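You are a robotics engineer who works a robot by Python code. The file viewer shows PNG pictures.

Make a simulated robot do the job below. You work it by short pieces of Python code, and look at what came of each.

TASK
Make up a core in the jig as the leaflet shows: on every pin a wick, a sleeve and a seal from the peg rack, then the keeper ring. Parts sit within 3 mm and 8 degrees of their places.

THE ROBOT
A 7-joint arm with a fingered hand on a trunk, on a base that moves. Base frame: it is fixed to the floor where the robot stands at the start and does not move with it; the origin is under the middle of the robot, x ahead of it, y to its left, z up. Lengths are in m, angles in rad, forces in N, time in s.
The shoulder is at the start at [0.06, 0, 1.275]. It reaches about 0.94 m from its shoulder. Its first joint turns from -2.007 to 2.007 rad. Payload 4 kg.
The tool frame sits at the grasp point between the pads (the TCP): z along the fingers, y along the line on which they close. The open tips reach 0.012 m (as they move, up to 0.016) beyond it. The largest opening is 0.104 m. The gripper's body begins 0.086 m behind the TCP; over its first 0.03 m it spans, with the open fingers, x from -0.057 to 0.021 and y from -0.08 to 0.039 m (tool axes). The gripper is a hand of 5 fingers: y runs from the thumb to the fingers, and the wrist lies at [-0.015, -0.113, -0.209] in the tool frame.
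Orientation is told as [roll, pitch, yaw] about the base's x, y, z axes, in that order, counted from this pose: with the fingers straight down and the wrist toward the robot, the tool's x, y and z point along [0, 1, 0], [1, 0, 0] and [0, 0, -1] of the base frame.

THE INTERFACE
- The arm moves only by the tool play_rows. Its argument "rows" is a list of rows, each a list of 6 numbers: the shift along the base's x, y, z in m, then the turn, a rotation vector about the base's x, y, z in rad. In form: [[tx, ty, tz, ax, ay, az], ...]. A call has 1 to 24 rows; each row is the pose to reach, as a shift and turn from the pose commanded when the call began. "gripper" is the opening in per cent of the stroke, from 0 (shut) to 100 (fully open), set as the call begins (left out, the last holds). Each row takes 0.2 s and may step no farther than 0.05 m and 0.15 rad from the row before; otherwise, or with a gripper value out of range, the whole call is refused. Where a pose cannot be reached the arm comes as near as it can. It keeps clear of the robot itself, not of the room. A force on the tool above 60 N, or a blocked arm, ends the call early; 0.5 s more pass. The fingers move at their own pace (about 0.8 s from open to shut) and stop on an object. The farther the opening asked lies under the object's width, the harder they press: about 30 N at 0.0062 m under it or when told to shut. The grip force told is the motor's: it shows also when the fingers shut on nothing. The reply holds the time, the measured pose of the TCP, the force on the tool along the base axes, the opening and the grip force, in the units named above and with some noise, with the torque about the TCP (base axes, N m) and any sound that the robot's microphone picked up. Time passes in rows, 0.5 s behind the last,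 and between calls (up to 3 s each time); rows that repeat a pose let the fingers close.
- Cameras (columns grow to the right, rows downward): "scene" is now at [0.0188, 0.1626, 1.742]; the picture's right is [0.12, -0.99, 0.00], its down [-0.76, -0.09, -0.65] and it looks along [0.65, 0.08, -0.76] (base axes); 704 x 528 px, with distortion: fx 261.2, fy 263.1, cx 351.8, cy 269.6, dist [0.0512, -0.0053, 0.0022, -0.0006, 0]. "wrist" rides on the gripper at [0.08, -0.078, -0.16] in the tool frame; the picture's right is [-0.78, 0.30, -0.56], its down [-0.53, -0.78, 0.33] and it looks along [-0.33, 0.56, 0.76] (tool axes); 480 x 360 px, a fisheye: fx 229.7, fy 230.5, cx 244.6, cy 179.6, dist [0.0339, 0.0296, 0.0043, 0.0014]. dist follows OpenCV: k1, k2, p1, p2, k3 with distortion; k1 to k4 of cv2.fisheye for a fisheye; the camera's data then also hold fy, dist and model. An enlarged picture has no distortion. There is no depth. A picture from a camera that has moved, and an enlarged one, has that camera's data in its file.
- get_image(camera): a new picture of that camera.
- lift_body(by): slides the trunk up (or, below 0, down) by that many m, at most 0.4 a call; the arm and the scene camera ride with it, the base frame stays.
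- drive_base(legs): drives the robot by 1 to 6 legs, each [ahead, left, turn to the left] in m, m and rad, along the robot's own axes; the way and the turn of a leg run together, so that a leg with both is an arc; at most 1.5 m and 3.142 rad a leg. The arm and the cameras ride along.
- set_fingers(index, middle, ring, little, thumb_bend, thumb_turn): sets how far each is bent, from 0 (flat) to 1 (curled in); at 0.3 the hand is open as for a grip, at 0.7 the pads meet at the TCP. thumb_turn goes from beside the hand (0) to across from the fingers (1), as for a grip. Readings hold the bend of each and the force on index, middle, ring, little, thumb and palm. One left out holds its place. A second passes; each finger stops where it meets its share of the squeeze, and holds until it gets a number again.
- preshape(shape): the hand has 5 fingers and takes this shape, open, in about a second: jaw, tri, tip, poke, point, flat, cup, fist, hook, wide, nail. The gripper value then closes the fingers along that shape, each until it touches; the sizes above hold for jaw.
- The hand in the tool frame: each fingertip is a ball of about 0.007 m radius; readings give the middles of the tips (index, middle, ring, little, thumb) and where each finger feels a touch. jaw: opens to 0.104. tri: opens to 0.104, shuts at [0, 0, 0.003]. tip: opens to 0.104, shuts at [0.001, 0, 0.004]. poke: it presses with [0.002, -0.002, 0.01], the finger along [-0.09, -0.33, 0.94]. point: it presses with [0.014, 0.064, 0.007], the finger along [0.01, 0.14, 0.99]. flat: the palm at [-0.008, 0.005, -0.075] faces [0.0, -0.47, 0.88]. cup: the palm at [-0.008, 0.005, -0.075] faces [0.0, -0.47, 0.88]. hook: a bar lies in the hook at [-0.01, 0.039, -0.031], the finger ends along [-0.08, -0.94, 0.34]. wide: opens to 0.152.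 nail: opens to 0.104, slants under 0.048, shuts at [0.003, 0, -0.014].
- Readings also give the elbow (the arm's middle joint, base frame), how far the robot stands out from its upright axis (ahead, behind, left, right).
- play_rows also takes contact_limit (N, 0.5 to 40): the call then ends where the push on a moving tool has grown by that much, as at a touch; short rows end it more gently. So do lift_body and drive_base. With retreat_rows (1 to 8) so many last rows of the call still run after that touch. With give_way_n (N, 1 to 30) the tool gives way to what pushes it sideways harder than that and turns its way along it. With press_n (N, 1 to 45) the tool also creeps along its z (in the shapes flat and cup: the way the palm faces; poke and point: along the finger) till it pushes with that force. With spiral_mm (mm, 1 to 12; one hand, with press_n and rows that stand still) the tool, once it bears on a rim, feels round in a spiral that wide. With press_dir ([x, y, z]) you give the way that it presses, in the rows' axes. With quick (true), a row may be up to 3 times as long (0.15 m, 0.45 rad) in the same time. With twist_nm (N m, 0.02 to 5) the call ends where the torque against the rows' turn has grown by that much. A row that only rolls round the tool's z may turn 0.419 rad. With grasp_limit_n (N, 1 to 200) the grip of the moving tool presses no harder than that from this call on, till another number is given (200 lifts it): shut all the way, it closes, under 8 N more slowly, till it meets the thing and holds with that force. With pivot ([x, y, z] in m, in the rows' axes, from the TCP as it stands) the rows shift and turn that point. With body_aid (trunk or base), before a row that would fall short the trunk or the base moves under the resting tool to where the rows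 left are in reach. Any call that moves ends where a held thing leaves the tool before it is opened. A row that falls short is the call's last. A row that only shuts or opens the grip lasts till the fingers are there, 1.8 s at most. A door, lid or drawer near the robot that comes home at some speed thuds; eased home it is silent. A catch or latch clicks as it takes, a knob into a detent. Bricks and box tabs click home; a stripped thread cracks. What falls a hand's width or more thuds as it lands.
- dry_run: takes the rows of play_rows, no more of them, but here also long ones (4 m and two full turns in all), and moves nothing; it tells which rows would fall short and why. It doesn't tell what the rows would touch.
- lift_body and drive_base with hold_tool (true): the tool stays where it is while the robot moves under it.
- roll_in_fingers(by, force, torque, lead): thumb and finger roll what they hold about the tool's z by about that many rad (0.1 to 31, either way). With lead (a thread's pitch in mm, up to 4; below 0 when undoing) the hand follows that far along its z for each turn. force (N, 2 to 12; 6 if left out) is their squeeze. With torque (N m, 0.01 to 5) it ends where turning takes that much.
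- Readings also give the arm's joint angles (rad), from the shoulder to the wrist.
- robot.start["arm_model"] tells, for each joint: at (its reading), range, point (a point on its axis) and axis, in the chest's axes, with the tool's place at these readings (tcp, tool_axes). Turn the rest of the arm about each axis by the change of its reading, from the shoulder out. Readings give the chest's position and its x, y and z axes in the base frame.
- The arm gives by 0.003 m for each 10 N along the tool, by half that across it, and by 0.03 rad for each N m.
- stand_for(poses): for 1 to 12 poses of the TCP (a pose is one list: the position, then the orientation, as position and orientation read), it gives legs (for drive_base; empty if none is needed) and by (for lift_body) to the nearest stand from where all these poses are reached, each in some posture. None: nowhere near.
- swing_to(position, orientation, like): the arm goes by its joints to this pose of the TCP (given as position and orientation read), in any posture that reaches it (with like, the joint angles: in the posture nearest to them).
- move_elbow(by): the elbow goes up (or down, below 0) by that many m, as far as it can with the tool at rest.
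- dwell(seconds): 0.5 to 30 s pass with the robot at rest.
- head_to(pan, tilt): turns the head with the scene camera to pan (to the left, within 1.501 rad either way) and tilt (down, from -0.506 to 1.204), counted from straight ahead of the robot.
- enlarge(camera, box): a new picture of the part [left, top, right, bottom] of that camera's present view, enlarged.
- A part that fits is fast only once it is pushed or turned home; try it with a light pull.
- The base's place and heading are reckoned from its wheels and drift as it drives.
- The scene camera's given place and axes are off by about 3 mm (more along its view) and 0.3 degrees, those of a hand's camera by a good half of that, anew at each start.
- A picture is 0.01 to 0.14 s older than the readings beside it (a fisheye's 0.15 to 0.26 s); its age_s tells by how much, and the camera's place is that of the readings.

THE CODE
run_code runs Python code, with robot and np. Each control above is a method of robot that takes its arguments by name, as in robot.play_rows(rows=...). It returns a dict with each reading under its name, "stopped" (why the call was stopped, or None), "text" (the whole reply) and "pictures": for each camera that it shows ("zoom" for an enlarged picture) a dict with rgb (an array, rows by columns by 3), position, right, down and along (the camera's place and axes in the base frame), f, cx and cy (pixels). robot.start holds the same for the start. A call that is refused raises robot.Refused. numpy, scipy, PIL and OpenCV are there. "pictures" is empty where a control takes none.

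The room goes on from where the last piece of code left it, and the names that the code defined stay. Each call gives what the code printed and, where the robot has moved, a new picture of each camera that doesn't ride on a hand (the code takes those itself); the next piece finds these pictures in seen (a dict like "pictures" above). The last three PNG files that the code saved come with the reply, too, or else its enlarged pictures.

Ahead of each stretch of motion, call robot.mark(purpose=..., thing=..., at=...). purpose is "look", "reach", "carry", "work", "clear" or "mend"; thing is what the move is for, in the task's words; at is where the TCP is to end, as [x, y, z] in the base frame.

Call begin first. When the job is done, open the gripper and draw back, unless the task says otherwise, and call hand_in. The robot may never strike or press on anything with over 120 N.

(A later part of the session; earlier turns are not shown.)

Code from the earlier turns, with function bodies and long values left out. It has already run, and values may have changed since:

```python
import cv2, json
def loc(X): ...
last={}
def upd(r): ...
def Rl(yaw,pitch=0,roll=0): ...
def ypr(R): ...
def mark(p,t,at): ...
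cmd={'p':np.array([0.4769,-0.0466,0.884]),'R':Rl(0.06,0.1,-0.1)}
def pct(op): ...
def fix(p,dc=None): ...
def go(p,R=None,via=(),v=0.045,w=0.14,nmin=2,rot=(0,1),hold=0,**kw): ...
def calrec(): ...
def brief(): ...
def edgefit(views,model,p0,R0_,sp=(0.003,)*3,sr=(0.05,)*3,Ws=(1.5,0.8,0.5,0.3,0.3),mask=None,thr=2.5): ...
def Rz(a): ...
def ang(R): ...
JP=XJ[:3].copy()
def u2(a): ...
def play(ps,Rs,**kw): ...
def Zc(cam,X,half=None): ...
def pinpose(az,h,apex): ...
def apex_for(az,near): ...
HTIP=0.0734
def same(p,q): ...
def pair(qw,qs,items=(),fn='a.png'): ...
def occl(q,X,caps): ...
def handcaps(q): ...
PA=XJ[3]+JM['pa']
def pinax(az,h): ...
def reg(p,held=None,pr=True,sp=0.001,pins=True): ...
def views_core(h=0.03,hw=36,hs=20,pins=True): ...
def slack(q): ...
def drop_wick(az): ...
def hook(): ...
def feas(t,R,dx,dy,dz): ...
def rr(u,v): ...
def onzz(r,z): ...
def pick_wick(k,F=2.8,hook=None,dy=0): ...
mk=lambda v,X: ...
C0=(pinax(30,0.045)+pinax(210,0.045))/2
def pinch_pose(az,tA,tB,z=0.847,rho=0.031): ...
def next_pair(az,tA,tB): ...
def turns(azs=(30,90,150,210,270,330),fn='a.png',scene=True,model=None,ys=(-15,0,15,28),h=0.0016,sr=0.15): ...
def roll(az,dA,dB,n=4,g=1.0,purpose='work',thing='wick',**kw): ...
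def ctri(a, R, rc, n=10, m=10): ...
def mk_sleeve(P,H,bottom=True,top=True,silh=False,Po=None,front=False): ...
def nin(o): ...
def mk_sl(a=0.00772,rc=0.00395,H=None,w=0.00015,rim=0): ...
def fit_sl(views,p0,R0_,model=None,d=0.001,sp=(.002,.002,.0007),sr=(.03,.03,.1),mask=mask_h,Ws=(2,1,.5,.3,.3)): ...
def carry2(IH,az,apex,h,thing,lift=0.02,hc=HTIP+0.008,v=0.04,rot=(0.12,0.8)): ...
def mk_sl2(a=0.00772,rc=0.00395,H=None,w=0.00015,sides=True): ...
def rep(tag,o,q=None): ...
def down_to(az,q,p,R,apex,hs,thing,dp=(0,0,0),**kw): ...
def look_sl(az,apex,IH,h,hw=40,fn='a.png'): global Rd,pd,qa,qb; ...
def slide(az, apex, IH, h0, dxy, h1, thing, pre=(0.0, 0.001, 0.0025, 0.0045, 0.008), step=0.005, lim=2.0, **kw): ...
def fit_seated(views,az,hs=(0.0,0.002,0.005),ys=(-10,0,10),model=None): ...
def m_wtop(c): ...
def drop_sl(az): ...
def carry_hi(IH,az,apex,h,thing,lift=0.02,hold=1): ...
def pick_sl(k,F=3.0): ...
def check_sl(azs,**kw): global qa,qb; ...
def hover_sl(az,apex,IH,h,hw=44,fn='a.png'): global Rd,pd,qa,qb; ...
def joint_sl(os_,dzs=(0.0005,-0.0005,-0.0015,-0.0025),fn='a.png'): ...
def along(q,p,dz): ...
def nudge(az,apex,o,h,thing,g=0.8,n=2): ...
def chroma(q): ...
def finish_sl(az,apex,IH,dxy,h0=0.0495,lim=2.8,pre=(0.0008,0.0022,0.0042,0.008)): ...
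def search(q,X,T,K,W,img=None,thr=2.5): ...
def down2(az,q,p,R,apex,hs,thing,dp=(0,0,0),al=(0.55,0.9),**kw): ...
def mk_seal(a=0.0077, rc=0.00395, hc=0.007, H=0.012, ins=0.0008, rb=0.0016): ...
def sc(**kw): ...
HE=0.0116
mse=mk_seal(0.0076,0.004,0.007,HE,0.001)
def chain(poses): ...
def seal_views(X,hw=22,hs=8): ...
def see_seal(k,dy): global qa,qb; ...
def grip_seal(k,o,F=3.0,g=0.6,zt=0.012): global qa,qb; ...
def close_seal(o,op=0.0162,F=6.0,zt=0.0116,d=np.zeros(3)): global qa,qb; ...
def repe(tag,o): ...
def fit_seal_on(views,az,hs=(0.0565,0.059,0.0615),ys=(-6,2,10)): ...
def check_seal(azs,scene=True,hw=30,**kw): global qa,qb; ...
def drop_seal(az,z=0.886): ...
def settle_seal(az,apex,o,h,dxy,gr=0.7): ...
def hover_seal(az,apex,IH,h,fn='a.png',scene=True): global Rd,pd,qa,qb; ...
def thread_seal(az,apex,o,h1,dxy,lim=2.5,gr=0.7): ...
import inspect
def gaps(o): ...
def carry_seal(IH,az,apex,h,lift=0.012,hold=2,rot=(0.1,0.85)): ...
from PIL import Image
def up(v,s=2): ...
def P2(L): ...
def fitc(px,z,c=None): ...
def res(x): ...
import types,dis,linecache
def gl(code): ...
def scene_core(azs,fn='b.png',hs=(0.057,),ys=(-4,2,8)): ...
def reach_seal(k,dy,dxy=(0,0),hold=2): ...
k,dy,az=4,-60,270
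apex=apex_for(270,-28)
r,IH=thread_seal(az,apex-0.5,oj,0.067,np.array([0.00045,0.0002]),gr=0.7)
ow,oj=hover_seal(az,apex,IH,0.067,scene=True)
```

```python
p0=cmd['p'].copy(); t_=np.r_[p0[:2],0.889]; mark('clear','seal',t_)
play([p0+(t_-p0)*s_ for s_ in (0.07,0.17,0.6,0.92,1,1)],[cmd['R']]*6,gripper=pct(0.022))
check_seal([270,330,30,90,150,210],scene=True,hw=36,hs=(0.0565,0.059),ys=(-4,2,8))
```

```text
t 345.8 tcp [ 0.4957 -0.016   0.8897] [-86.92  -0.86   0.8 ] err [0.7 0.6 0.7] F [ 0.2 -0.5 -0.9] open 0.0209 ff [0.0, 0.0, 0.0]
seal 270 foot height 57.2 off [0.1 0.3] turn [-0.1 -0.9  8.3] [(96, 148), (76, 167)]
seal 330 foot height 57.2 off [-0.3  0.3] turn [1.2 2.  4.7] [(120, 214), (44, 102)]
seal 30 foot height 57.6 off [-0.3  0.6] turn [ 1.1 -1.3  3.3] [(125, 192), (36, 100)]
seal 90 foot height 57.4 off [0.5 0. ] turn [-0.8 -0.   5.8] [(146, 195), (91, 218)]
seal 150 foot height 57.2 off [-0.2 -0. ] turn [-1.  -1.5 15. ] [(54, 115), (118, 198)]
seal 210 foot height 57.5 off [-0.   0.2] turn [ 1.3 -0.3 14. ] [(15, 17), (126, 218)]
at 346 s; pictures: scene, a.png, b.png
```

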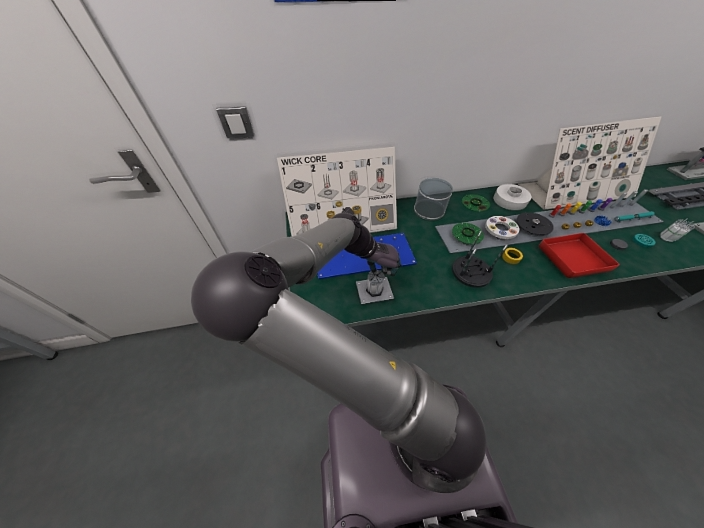

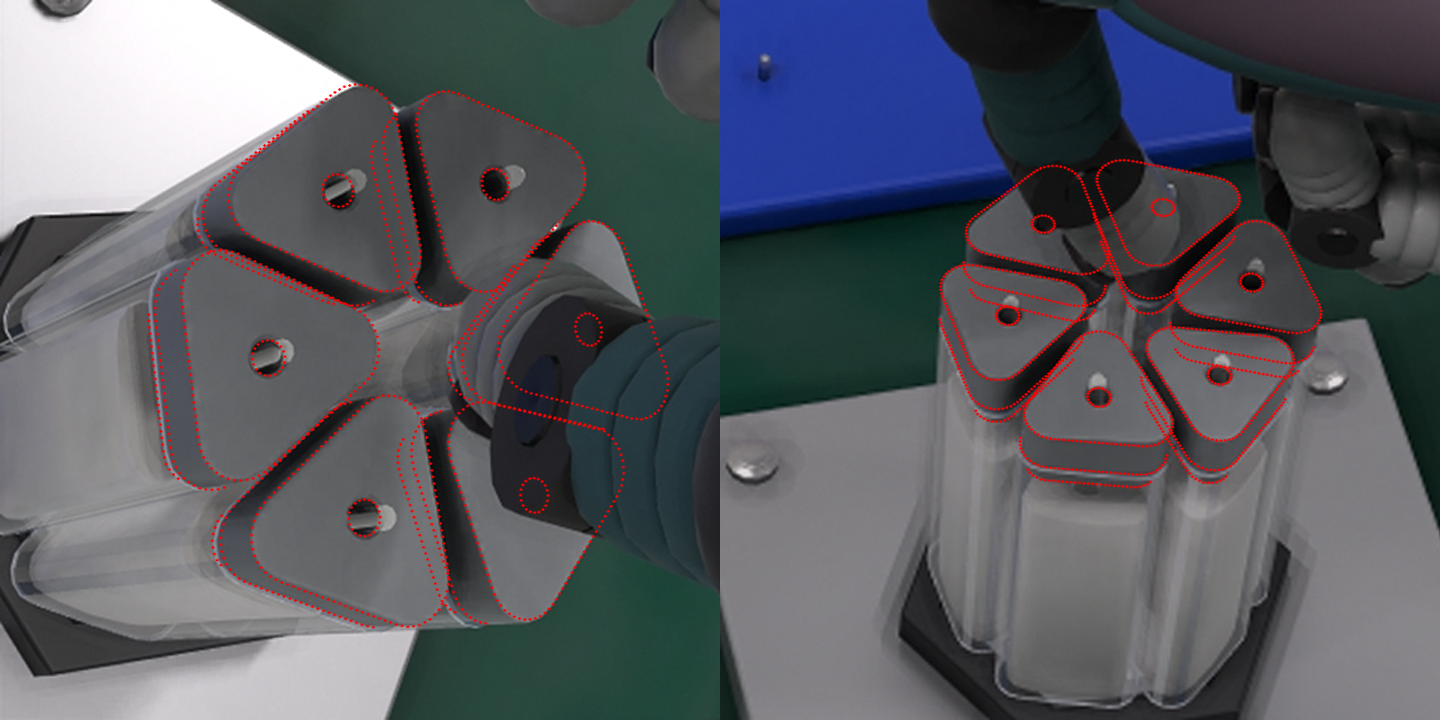

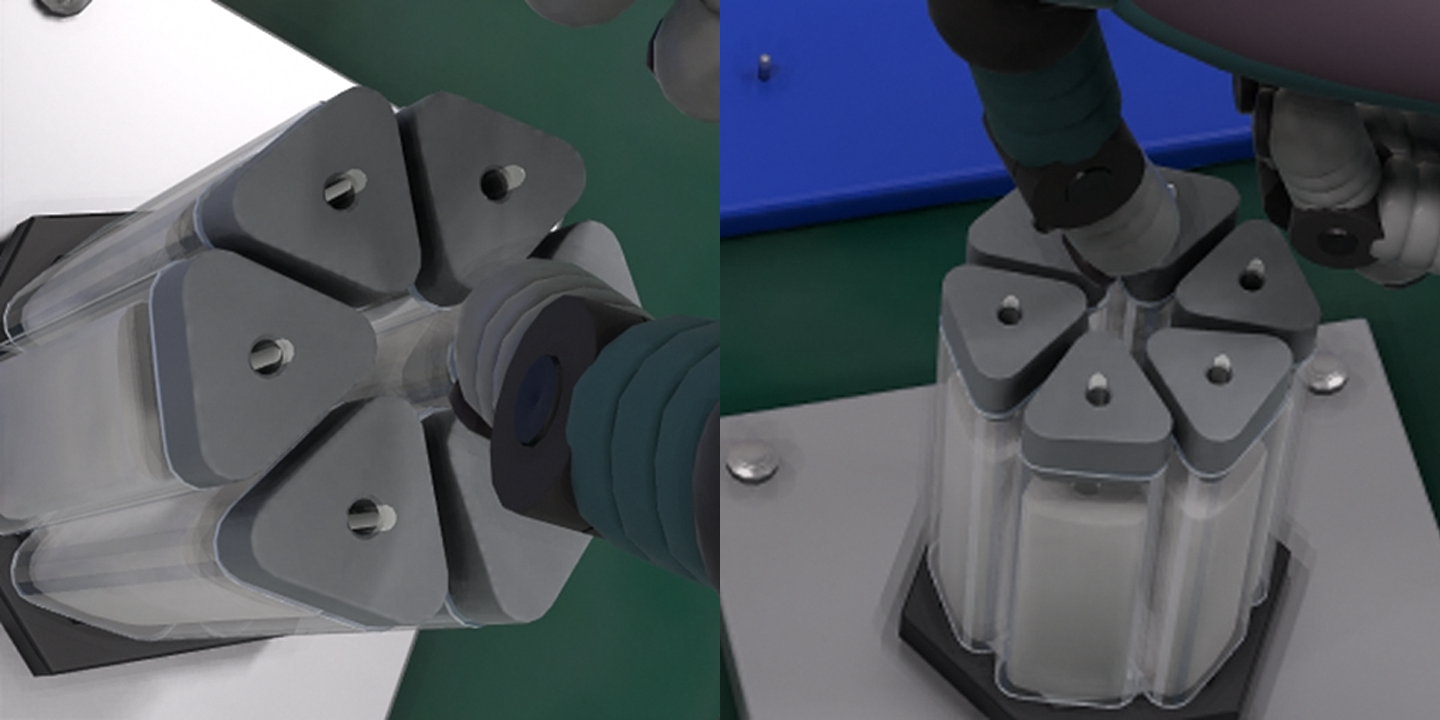

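```python
# find the pieces where roll was used
import re
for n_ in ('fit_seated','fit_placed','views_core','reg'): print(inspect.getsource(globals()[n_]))
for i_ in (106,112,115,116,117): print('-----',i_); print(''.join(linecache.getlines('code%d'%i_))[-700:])
qa,qb=views_core(h=0.034,hw=48,hs=13)
Image.fromarray(cv2.resize(qb['rgb'],None,fx=2,fy=2,interpolation=cv2.INTER_CUBIC)).save('a.png')
Image.fromarray(cv2.resize(qa['rgb'],None,fx=2.2,fy=2.2,interpolation=cv2.INTER_CUBIC)).save('b.png')
```

```text
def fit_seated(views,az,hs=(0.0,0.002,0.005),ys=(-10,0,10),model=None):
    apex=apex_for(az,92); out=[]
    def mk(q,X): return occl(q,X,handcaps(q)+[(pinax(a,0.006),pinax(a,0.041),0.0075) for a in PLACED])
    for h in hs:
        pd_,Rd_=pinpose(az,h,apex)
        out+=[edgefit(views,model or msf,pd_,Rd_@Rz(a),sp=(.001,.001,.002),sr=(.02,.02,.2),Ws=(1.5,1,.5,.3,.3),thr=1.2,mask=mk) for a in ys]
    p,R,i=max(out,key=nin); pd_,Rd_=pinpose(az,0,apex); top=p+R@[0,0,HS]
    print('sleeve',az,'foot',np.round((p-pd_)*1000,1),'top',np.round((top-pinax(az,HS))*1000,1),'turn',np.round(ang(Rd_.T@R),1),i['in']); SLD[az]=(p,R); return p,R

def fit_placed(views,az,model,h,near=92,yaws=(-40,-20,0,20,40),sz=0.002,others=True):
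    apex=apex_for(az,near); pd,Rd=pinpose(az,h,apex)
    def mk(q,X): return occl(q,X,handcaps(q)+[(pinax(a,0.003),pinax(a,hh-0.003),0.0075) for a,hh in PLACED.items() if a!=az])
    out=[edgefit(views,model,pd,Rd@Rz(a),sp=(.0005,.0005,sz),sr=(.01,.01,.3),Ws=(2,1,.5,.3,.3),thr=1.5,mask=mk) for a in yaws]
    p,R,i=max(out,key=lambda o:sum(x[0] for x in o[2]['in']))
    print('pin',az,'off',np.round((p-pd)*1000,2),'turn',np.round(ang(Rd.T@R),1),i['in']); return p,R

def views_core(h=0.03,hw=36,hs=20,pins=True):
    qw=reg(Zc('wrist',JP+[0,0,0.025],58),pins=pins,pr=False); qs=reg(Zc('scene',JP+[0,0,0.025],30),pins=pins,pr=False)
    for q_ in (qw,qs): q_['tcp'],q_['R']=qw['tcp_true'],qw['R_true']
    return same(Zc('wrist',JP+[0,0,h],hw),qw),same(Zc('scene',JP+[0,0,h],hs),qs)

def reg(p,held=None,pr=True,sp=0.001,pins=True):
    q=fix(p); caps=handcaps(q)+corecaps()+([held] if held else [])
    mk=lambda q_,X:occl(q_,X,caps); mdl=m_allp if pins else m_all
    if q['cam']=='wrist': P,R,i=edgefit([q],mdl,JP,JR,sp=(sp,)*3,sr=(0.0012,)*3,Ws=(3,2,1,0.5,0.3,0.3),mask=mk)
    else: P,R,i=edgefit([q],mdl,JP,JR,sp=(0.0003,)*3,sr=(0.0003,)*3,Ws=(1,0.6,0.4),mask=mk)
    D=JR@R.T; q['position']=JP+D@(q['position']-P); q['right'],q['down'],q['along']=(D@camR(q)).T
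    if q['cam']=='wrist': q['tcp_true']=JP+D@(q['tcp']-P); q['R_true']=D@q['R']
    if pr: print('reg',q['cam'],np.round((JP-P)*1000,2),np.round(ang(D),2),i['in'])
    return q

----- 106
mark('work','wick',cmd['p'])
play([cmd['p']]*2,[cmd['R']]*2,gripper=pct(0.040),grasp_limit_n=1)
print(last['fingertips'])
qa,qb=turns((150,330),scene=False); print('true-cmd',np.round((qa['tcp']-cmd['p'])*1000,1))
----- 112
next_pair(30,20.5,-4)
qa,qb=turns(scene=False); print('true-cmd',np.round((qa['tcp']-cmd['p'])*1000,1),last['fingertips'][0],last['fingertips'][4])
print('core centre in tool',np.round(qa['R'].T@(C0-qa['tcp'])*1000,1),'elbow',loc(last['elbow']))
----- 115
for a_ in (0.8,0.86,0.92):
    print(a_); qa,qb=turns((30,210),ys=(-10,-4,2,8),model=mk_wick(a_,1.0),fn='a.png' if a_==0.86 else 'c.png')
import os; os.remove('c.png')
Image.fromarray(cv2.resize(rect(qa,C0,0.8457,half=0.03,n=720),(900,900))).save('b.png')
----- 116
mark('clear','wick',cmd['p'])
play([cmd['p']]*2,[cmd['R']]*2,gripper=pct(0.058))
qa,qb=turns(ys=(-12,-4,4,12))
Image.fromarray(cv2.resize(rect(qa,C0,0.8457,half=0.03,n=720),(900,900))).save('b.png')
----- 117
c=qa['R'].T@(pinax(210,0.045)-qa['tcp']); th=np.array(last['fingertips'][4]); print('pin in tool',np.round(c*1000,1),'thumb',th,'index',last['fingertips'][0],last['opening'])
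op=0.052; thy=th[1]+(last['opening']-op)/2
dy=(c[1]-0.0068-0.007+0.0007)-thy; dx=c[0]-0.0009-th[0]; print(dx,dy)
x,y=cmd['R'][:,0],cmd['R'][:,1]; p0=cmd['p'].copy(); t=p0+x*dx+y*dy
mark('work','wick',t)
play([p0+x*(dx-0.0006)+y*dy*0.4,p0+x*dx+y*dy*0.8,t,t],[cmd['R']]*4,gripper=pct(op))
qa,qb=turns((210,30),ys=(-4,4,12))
at 346 s; pictures: a.png, b.png
```

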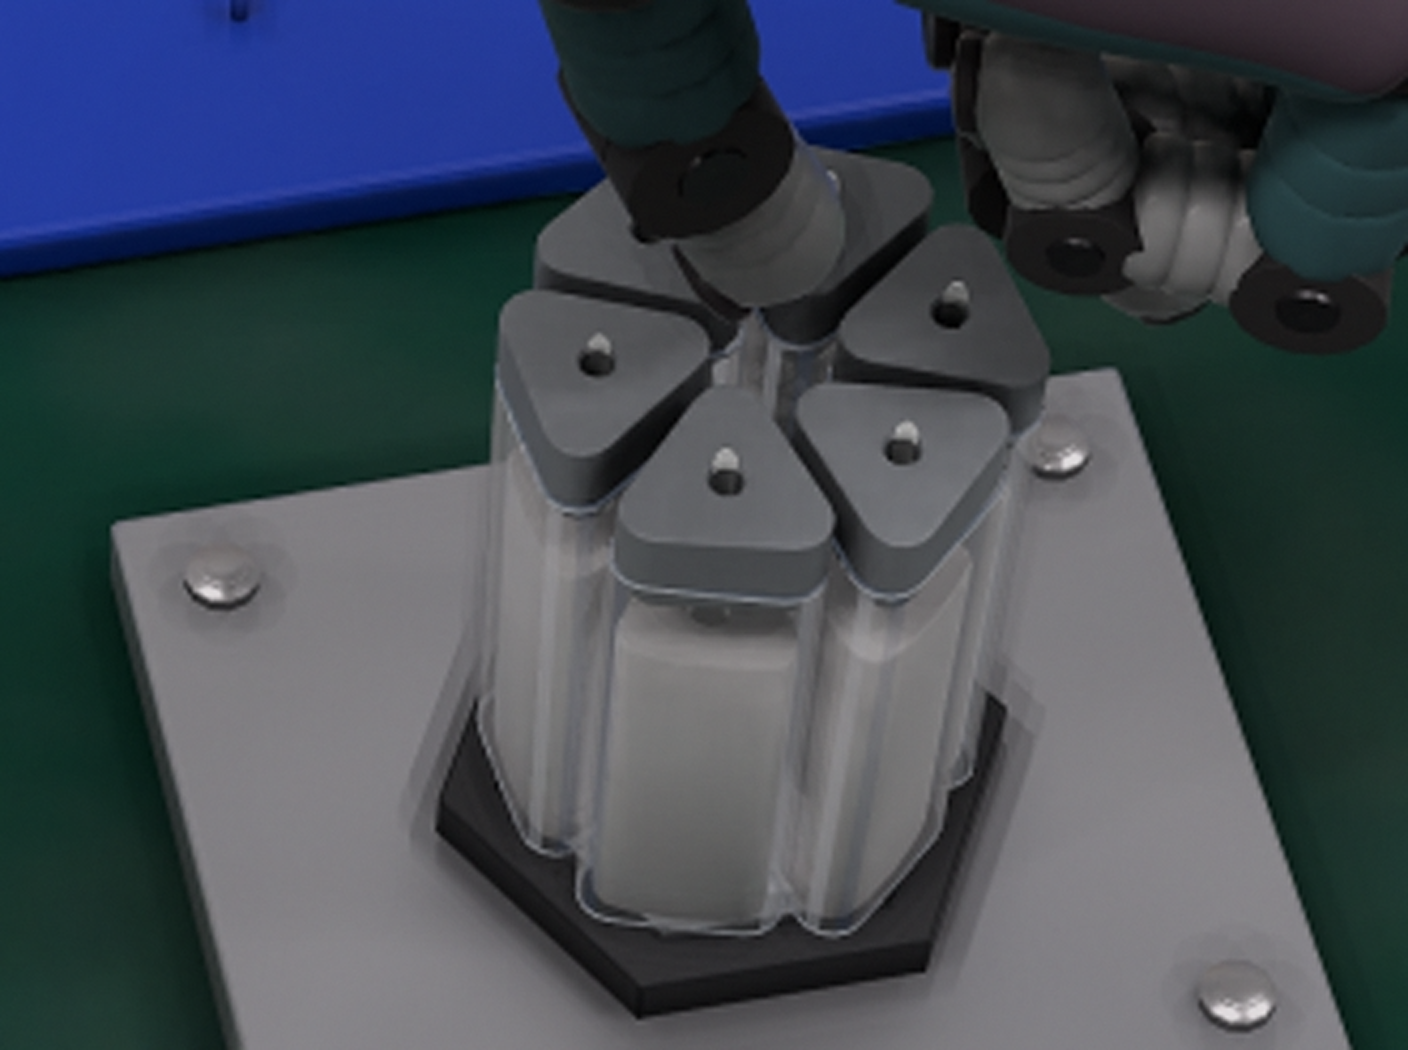

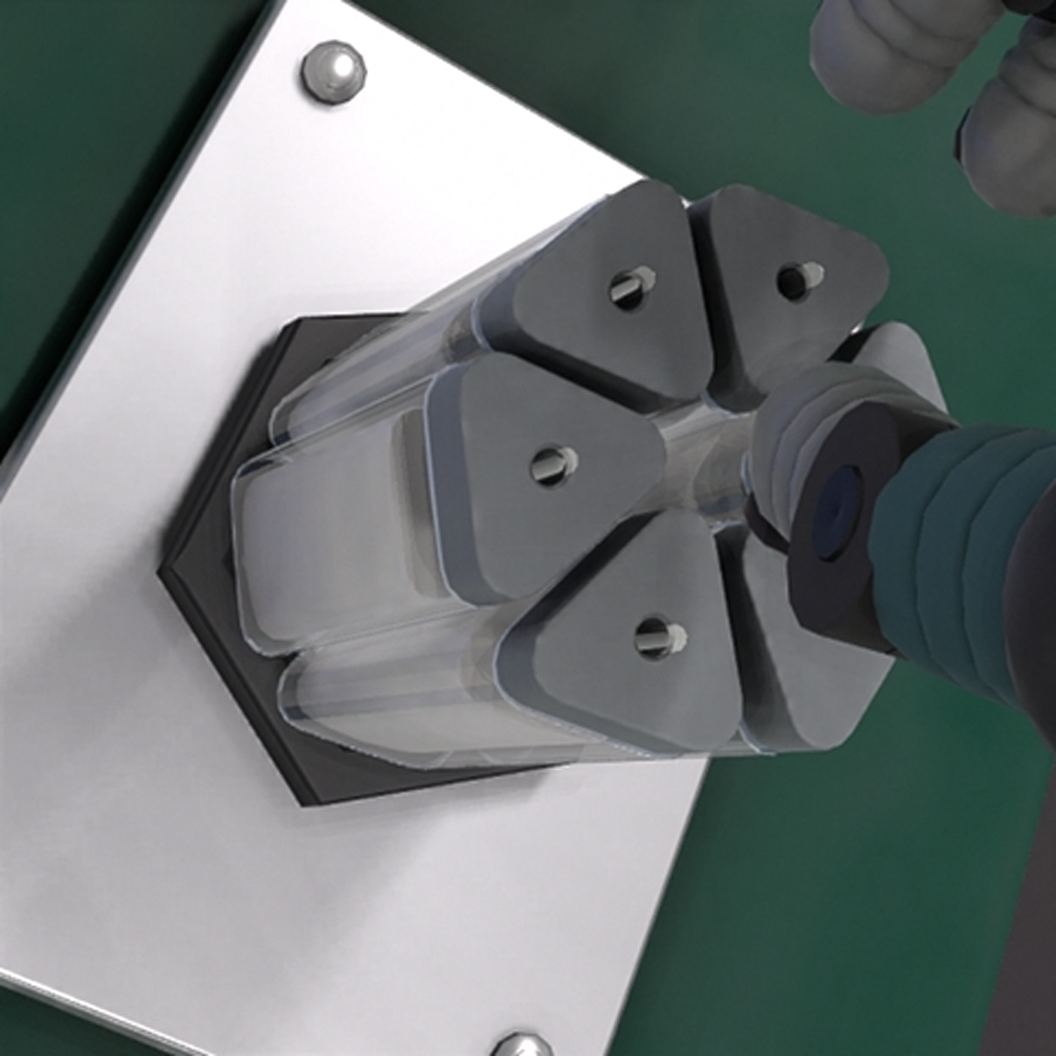

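```python
AS=0.0079; RHO=0.0251
def pinch_pose(az,tA,tB,z=0.855):
    vA,vB=AS*np.radians(tA),AS*np.radians(tB)
    xi,xt=vA+0.0006,-vB; R=Rl(az+PA+np.degrees((xi-xt)/2/(RHO+0.007)))
    return np.r_[C0[:2],z]+Rl(az+PA)[:,0]*(xi+xt)/2,R
def roll(az,dA,dB,n=4,g=1.0,purpose='mend',thing='sleeve',**kw):
    vA,vB=g*AS*np.radians(dA),g*AS*np.radians(dB)
    d=Rl(az+PA)[:,0]*(vA-vB)/2; al=np.degrees((vA+vB)/2/RHO)
    s=list(np.linspace(0,1,n)[1:])+[1,1]
    mark(purpose,thing,cmd['p']+d)
    return play([cmd['p']+d*x for x in s],[Rz(al*x)@cmd['R'] for x in s],**kw)
TS={270:8.3,330:4.7,30:3.3,90:5.8,150:15,210:14}
def seal_turns(azs=(30,90,150,210,270,330),scene=True,hw=36,span=(-5,0,5),fn='a.png'):
    global qa,qb
    qw=reg(Zc('wrist',JP+[0,0,0.025],58),pins=False,pr=False); qw['tcp'],qw['R']=qw['tcp_true'],qw['R_true']; qa=same(Zc('wrist',JP+[0,0,0.066],hw),qw); qb=fix(Zc('scene',JP+[0,0,0.055],10))
    if scene:
        qb=same(qb,reg(Zc('scene',JP+[0,0,0.025],30),pins=False,pr=False)); qb['tcp'],qb['R']=qw['tcp'],qw['R']
    it=[]; Ht=HE
    for a in azs:
        pd_,Rd_=pinpose(a,0.057,apex_for(a,92))
        def mk(q,X): return occl(q,X,handcaps(q)+[(pinax(b,0.0625),pinax(b,0.0626),0.0075) for b in TS if b!=a])
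        try:
            out=[edgefit([qa,qb] if scene else [qa],mse,pd_,Rd_@Rz(TS[a]+y),sp=(.001,.001,.0004),sr=(.02,.02,.2),Ws=(1.5,1,.5,.3,.3),thr=1.5,mask=mk) for y in span]
        except ValueError: print(a,'hidden'); continue
        p,R,i=max(out,key=nin); TS[a]=float(ang(Rd_.T@R)[2]); it.append((mse,p,R)); dp=(p-pd_)*1000
        print(a,'turn',round(TS[a],1),'radial/tangential/z',np.round([dp@u2(a+PA),dp@u2(a+PA+90),dp[2]],1),i['in'],[round(ang(Rd_.T@o[1])[2],1) for o in out])
    pair(qa,qb,it,fn); print('core centre in tool',np.round(qa['R'].T@(np.r_[C0[:2],0.85]-qa['tcp'])*1000,1),'index',last['fingertips'][0],'thumb',last['fingertips'][4])
t_,R_=pinch_pose(-90,8.3,5.8); print(t_,ypr(R_))
mark('mend','sleeve',t_)
go(t_+[0,0,0.040],R_,via=[cmd['p']+[0,0.002,0.004]],v=0.02,gripper=pct(0.064))
upd(robot.preshape(shape='tip')); calrec(); brief()
go(t_,R_,v=0.018,hold=2,gripper=pct(0.064),contact_limit=3)
seal_turns()
```

```text
[ 0.4953 -0.0015  0.855 ] [-85.4855   0.       0.    ]
t 347.0 tcp [ 0.496  -0.0009  0.8944] [-85.66  -0.17   0.23] err [ 0.7  0.6 -0.6] F [-0.1 -0.7  0.7] open 0.0624 ff [0.1, 0.1, 0.0]
t 347.9 tcp [ 0.496  -0.001   0.8944] [-85.66  -0.17   0.11] err [ 0.7  0.5 -0.6] F [-0.8 -0.3  0.2] open 0.0917 ff [0.1, 0.0, 0.1]
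t 350.3 tcp [ 0.4949 -0.0007  0.8549] [-85.66  -0.17   0.11] err [-0.4  0.7 -0.1] F [ 0. -0.  0.] open 0.0648 ff [0.0, 0.0, 0.0]
30 turn 3.5 radial/tangential/z [ 0.5 -0.3  0.1] [(128, 194), (36, 124)] [np.float64(3.5), np.float64(3.5), np.float64(3.5)]
90 turn 5.5 radial/tangential/z [-0.2 -0.7 -0. ] [(141, 195), (93, 218)] [np.float64(5.5), np.float64(5.6), np.float64(5.6)]
150 turn 15.2 radial/tangential/z [-0.2  0.4  0. ] [(39, 67), (72, 196)] [np.float64(15.2), np.float64(15.3), np.float64(15.3)]
210 turn 7.8 radial/tangential/z [ 0.2  0.7 -0.1] [(75, 199), (43, 238)] [np.float64(7.5), np.float64(7.4), np.float64(7.8)]
270 turn 7.9 radial/tangential/z [ 0.1  0.4 -0.2] [(122, 169), (16, 175)] [np.float64(7.9), np.float64(8.0), np.float64(8.0)]
330 turn 5.0 radial/tangential/z [-0.   0.2 -0. ] [(124, 208), (8, 133)] [np.float64(4.9), np.float64(4.9), np.float64(5.0)]
core centre in tool [ 0.4 -1.   5.7] index [0.0005, 0.0388, 0.0045] thumb [0.0001, -0.0398, 0.0031]
at 350 s; pictures: scene, a.png
```

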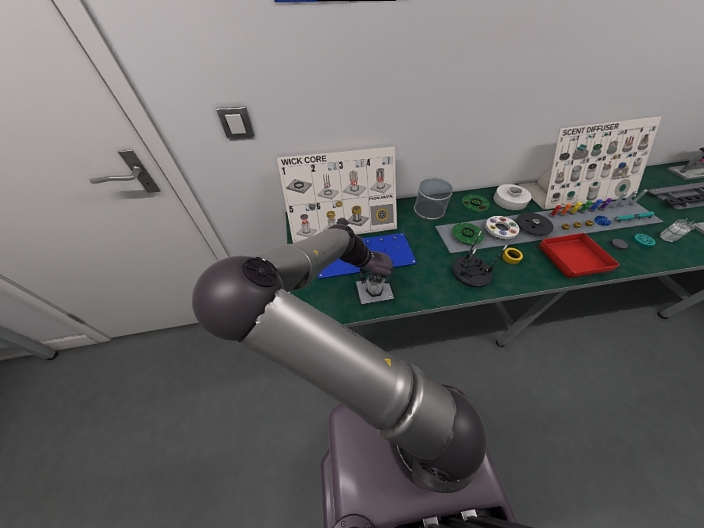

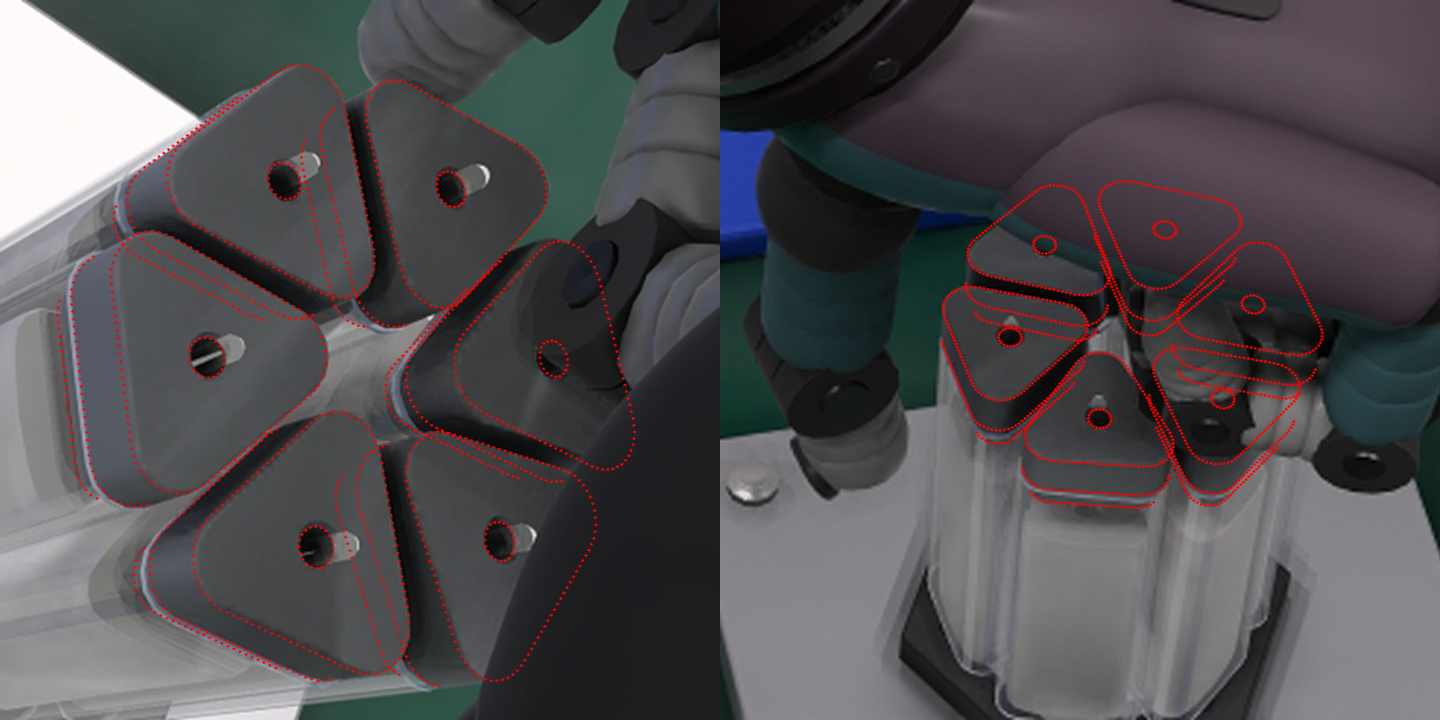

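```python
print(last['text'])
for f_ in last['fingertips']: print(np.round(qa['tcp']+qa['R']@np.array(f_),4))
TS[210]=14; seal_turns((210,),scene=False,span=(-8,-4,0,3))
Image.fromarray(np.hstack([cv2.resize(np.clip(qa['rgb']*2.0,0,255).astype(np.uint8),None,fx=1.6,fy=1.6,interpolation=cv2.INTER_CUBIC),cv2.resize(np.clip(qb['rgb'][:480]*1.5,0,255).astype(np.uint8),None,fx=1.6,fy=1.6,interpolation=cv2.INTER_CUBIC)[:,200:1000]])).save('b.png')
```

```text
time_s: 350.3
position: [0.66, -0.2229, 0.8549]
orientation: [0.002, -0.003, -0.907]
ft_force: [-0.2, 0.7, 0.2]
mean force: [0.02, -0.03, 0.03]
torque: [-0.01, 0.03, -0.02]
opening: 0.0648
finger_force: 0.0
shape: tip
bend: [0.45, 0.93, 0.95, 0.96, 0.45, 1.0]
finger forces: [0.0, 0.0, 0.1, 0.0, 0.0, 0.0]
fingertips: [[0.0005, 0.0388, 0.0045], [-0.0091, -0.0044, -0.047], [-0.0247, -0.0081, -0.0546], [-0.0372, -0.008, -0.0612], [0.0001, -0.0398, 0.0031]]
joint angles: [-1.047, 0.977, -1.086, 1.848, 0.253, 0.798, 1.503]
elbow: [0.283, -0.1737, 1.249]
joints allow a turn about the tool's z of: [2.269, -1.745]
trunk travel left (down, up): [-0.633, 0.357]
robot x, y, heading: [0.2479, -0.4969, 0.588]
stands out: [0.52, 0.276, 0.336, 0.276]
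chest position: [0.25, -0.4964, 1.0535]
chest axes: [[0.8311, 0.5561, -0.0013], [-0.5561, 0.8311, -0.0016], [0.0002, 0.002, 1.0]]
head pan, tilt: [-0.15, 0.901]
[ 0.498  -0.0411  0.8513]
[0.485  0.0012 0.9027]
[0.4692 0.0037 0.9103]
[0.4567 0.0026 0.9169]
[0.4915 0.0372 0.8526]
210 turn 8.0 radial/tangential/z [-0.1  0.6 -0. ] [(80, 199)] [np.float64(7.2), np.float64(7.3), np.float64(7.5), np.float64(8.0)]
core centre in tool [ 0.4 -1.   5.7] index [0.0005, 0.0388, 0.0045] thumb [0.0001, -0.0398, 0.0031]
at 350 s; pictures: a.png, b.png
```

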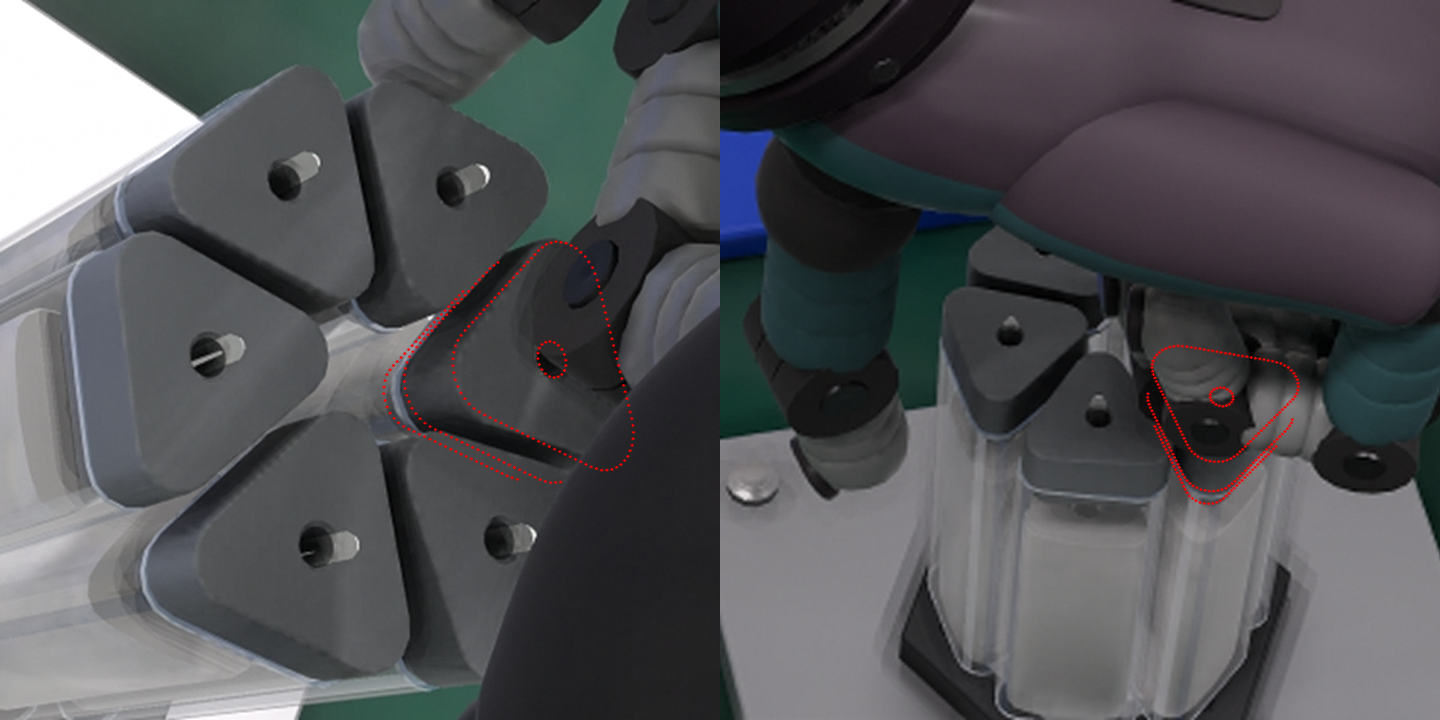

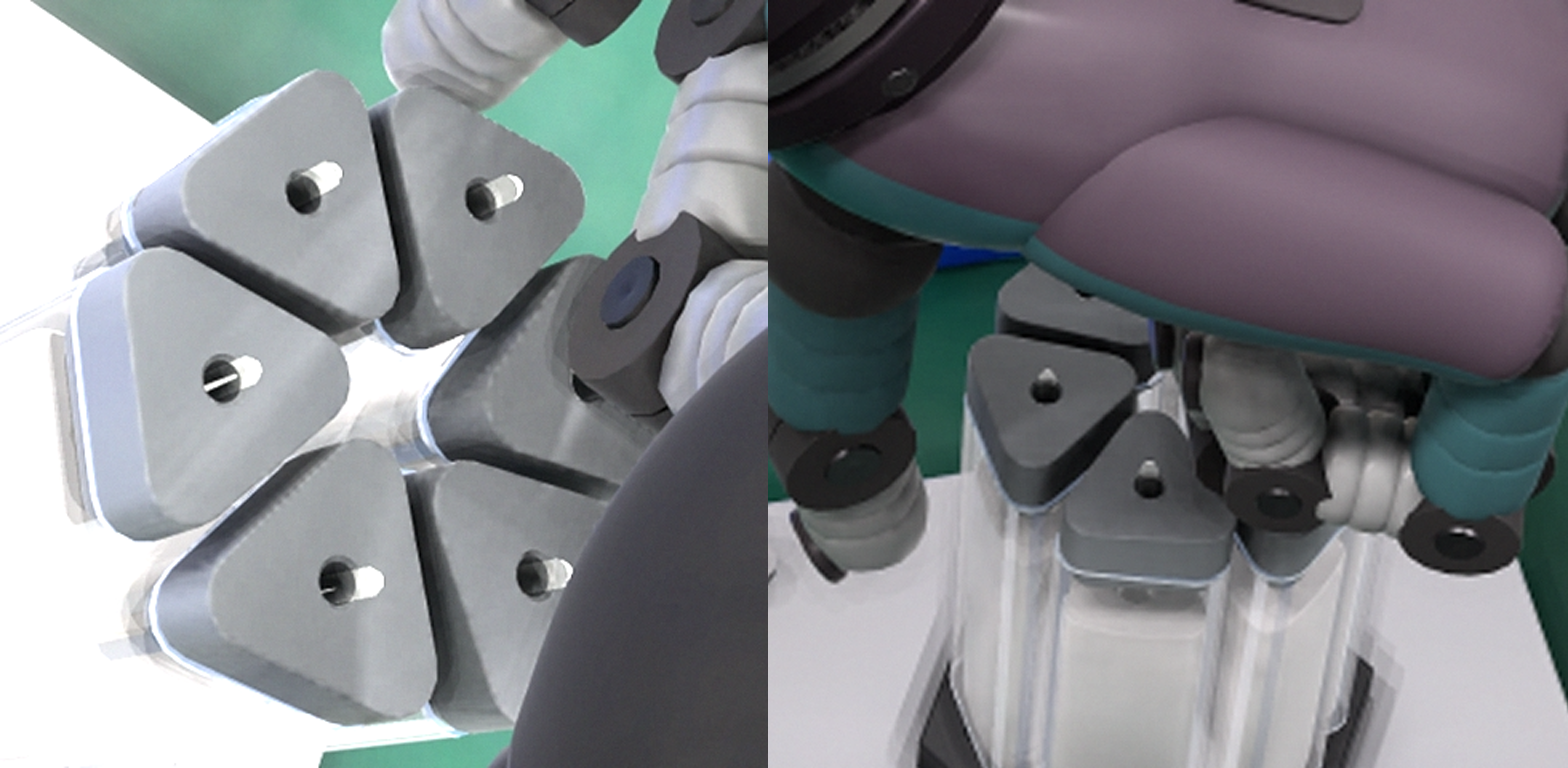

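```python
TS[210]=14
mark('mend','sleeve',cmd['p'])
play([cmd['p']]*2,[cmd['R']]*2,gripper=pct(0.044),grasp_limit_n=1)
seal_turns((270,90,150,330,30),scene=False)
```

```text
t 352.2 tcp [ 0.4952 -0.0014  0.8538] [-85.66  -0.17   0.11] err [-0.1  0.1 -1.2] F [-0.  -0.1 -0.2] open 0.0469 ff [1.0, 0.1, 1.3]
  > touch: [[-0.0014, 0.0233, 0.0039], -, -, -, [0.0004, -0.0236, 0.0033]]
270 turn 6.8 radial/tangential/z [ 0.   0.2 -0.1] [(124, 171)] [np.float64(6.8), np.float64(6.9), np.float64(6.9)]
90 turn 8.6 radial/tangential/z [-0.4 -0.5  0.1] [(113, 148)] [np.float64(8.5), np.float64(8.6), np.float64(8.6)]
150 turn 13.8 radial/tangential/z [-0.3  0.3  0. ] [(21, 38)] [np.float64(13.2), np.float64(13.8), np.float64(20.4)]
330 turn 5.0 radial/tangential/z [-0.1  0.2 -0.1] [(119, 208)] [np.float64(5.0), np.float64(5.1), np.float64(5.1)]
30 turn 3.6 radial/tangential/z [ 0.6 -0.3  0.3] [(138, 194)] [np.float64(3.6), np.float64(3.6), np.float64(3.6)]
core centre in tool [ 0.7 -0.6  5.2] index [0.0005, 0.0298, 0.0043] thumb [-0.0005, -0.0311, 0.0029]
at 352 s; pictures: scene, a.png
```

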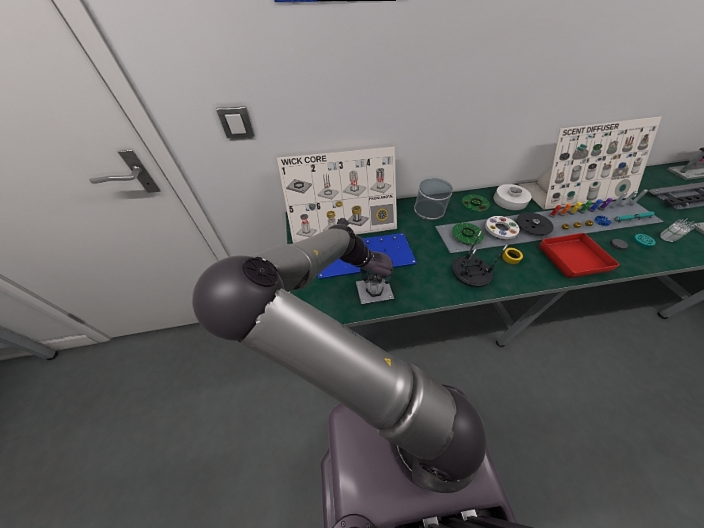

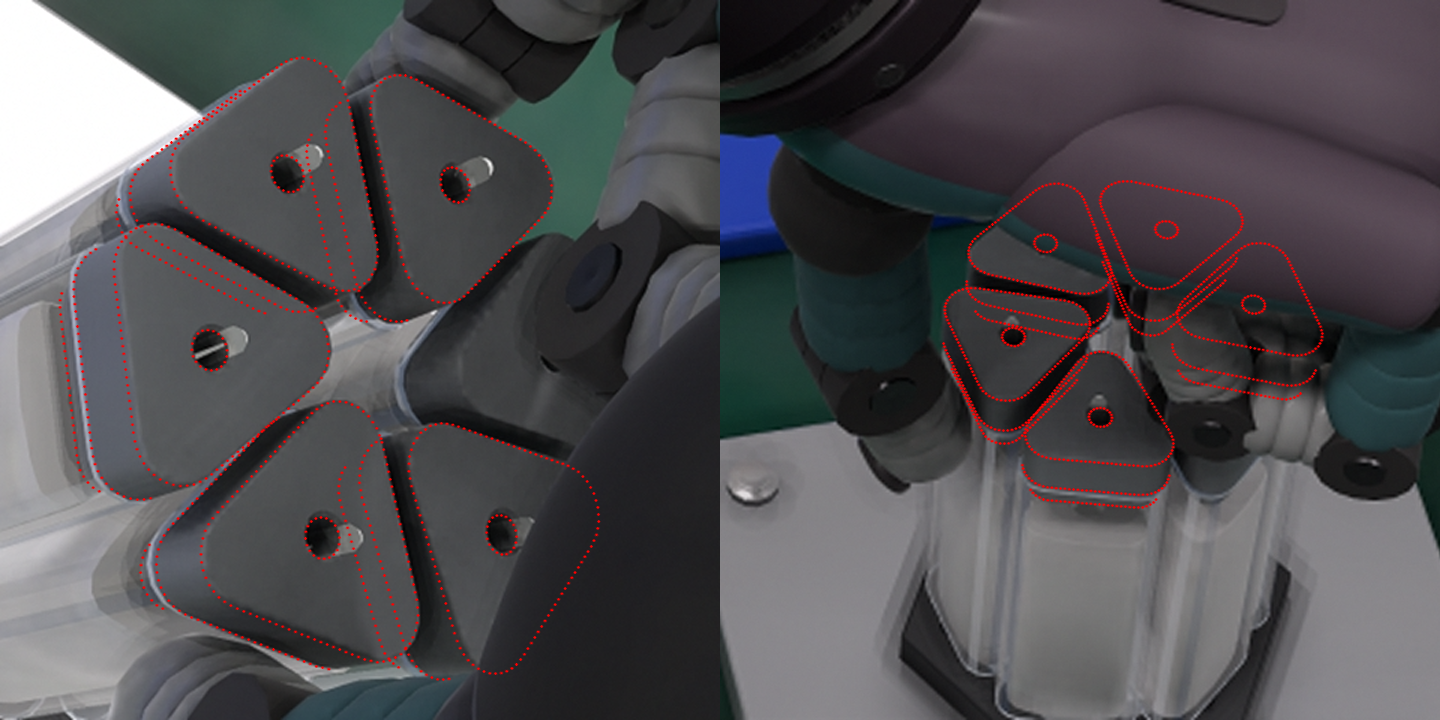

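```python
roll(-90,-7.2,-8.0,n=4)
TS[270]-=6; TS[90]-=6
seal_turns((270,90,150,330,30),scene=False,span=(-6,0,6))
```

```text
t 353.5 tcp [ 0.4958 -0.0014  0.8541] [-87.83   0.29  -0.  ] err [ 0.5  0.1 -0.9] F [-1.1  0.3  0.8] open 0.0434 ff [2.2, 0.1, 2.4]
  > touch: [[-0.0002, 0.0232, 0.0042], -, -, -, [0.0, -0.0243, 0.0028]]
270 turn 4.8 radial/tangential/z [-0.5  0.4 -0.1] [(115, 167)] [np.float64(4.7), np.float64(4.7), np.float64(4.8)]
90 turn -0.9 radial/tangential/z [-0.4 -0.5  0. ] [(109, 150)] [np.float64(-0.9), np.float64(-0.9), np.float64(-0.8)]
150 turn 16.2 radial/tangential/z [-1.  -0.3 -0.1] [(21, 38)] [np.float64(11.2), np.float64(12.0), np.float64(16.2)]
330 turn 5.0 radial/tangential/z [-0.2  0.6 -0.2] [(118, 205)] [np.float64(4.9), np.float64(5.0), np.float64(5.0)]
30 turn 3.6 radial/tangential/z [0.8 0.  0.1] [(128, 194)] [np.float64(3.6), np.float64(3.6), np.float64(3.5)]
core centre in tool [ 0.1 -0.2  4.7] index [0.0005, 0.0298, 0.0043] thumb [-0.0005, -0.0311, 0.0029]
at 353 s; pictures: scene, a.png
```

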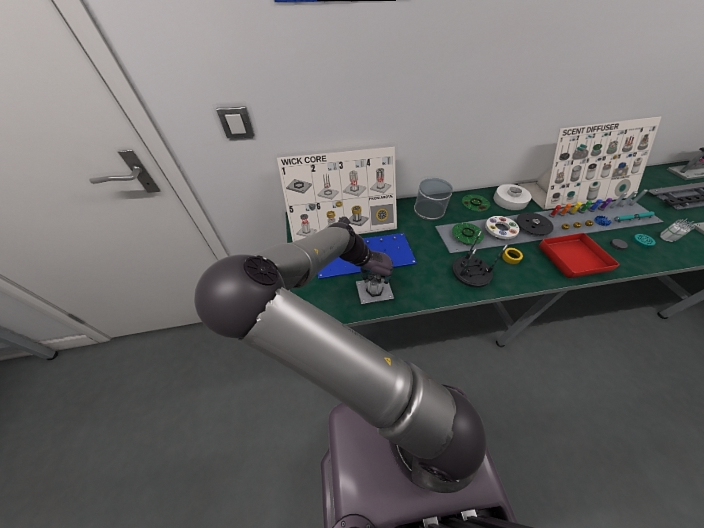

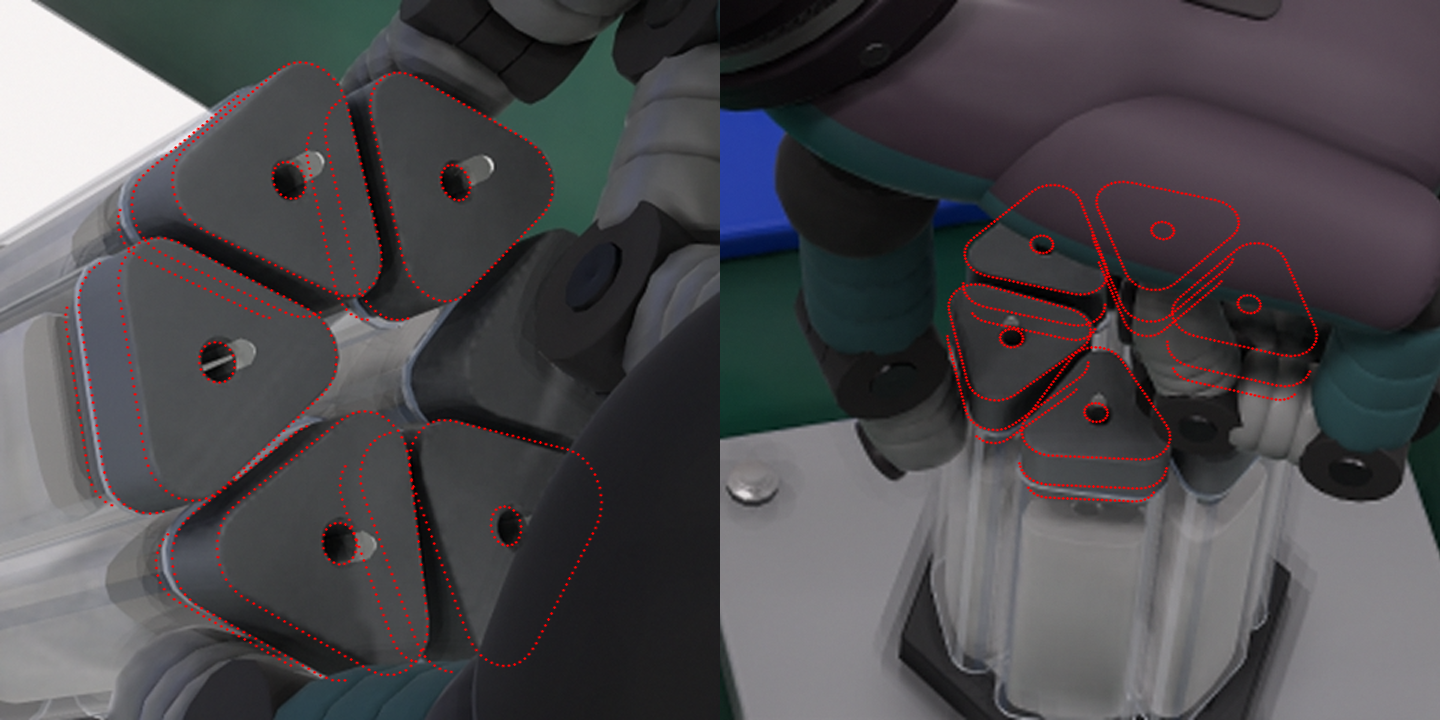

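```python
roll(-90,-4.5,0.5,n=2)
seal_turns((270,90,330,30),scene=False,span=(-6,-2,3))
```

```text
t 354.4 tcp [ 0.4962 -0.0002  0.8549] [-88.52   0.29   0.11] err [ 1.2  1.3 -0.1] F [-1.1 -0.4  1. ] open 0.0449 ff [3.3, 0.0, 2.5]
  > touch: [[-0.0009, 0.0241, 0.004], -, -, -, [-0.0002, -0.0234, 0.0026]]
270 turn 4.8 radial/tangential/z [-0.5  0.3 -0.1] [(122, 167)] [np.float64(4.8), np.float64(4.8), np.float64(4.8)]
90 turn -2.2 radial/tangential/z [-0.3 -0.5  0.1] [(93, 134)] [np.float64(-2.2), np.float64(-2.2), np.float64(-2.1)]
330 turn 4.8 radial/tangential/z [-0.2  0.6 -0.1] [(110, 206)] [np.float64(5.4), np.float64(4.8), np.float64(5.5)]
30 turn 3.6 radial/tangential/z [ 0.7 -0.   0.1] [(135, 194)] [np.float64(3.6), np.float64(3.6), np.float64(3.6)]
core centre in tool [-0.6  0.3  4.5] index [0.0005, 0.0298, 0.0043] thumb [-0.0004, -0.0305, 0.0035]
at 354 s; pictures: scene, a.png
```

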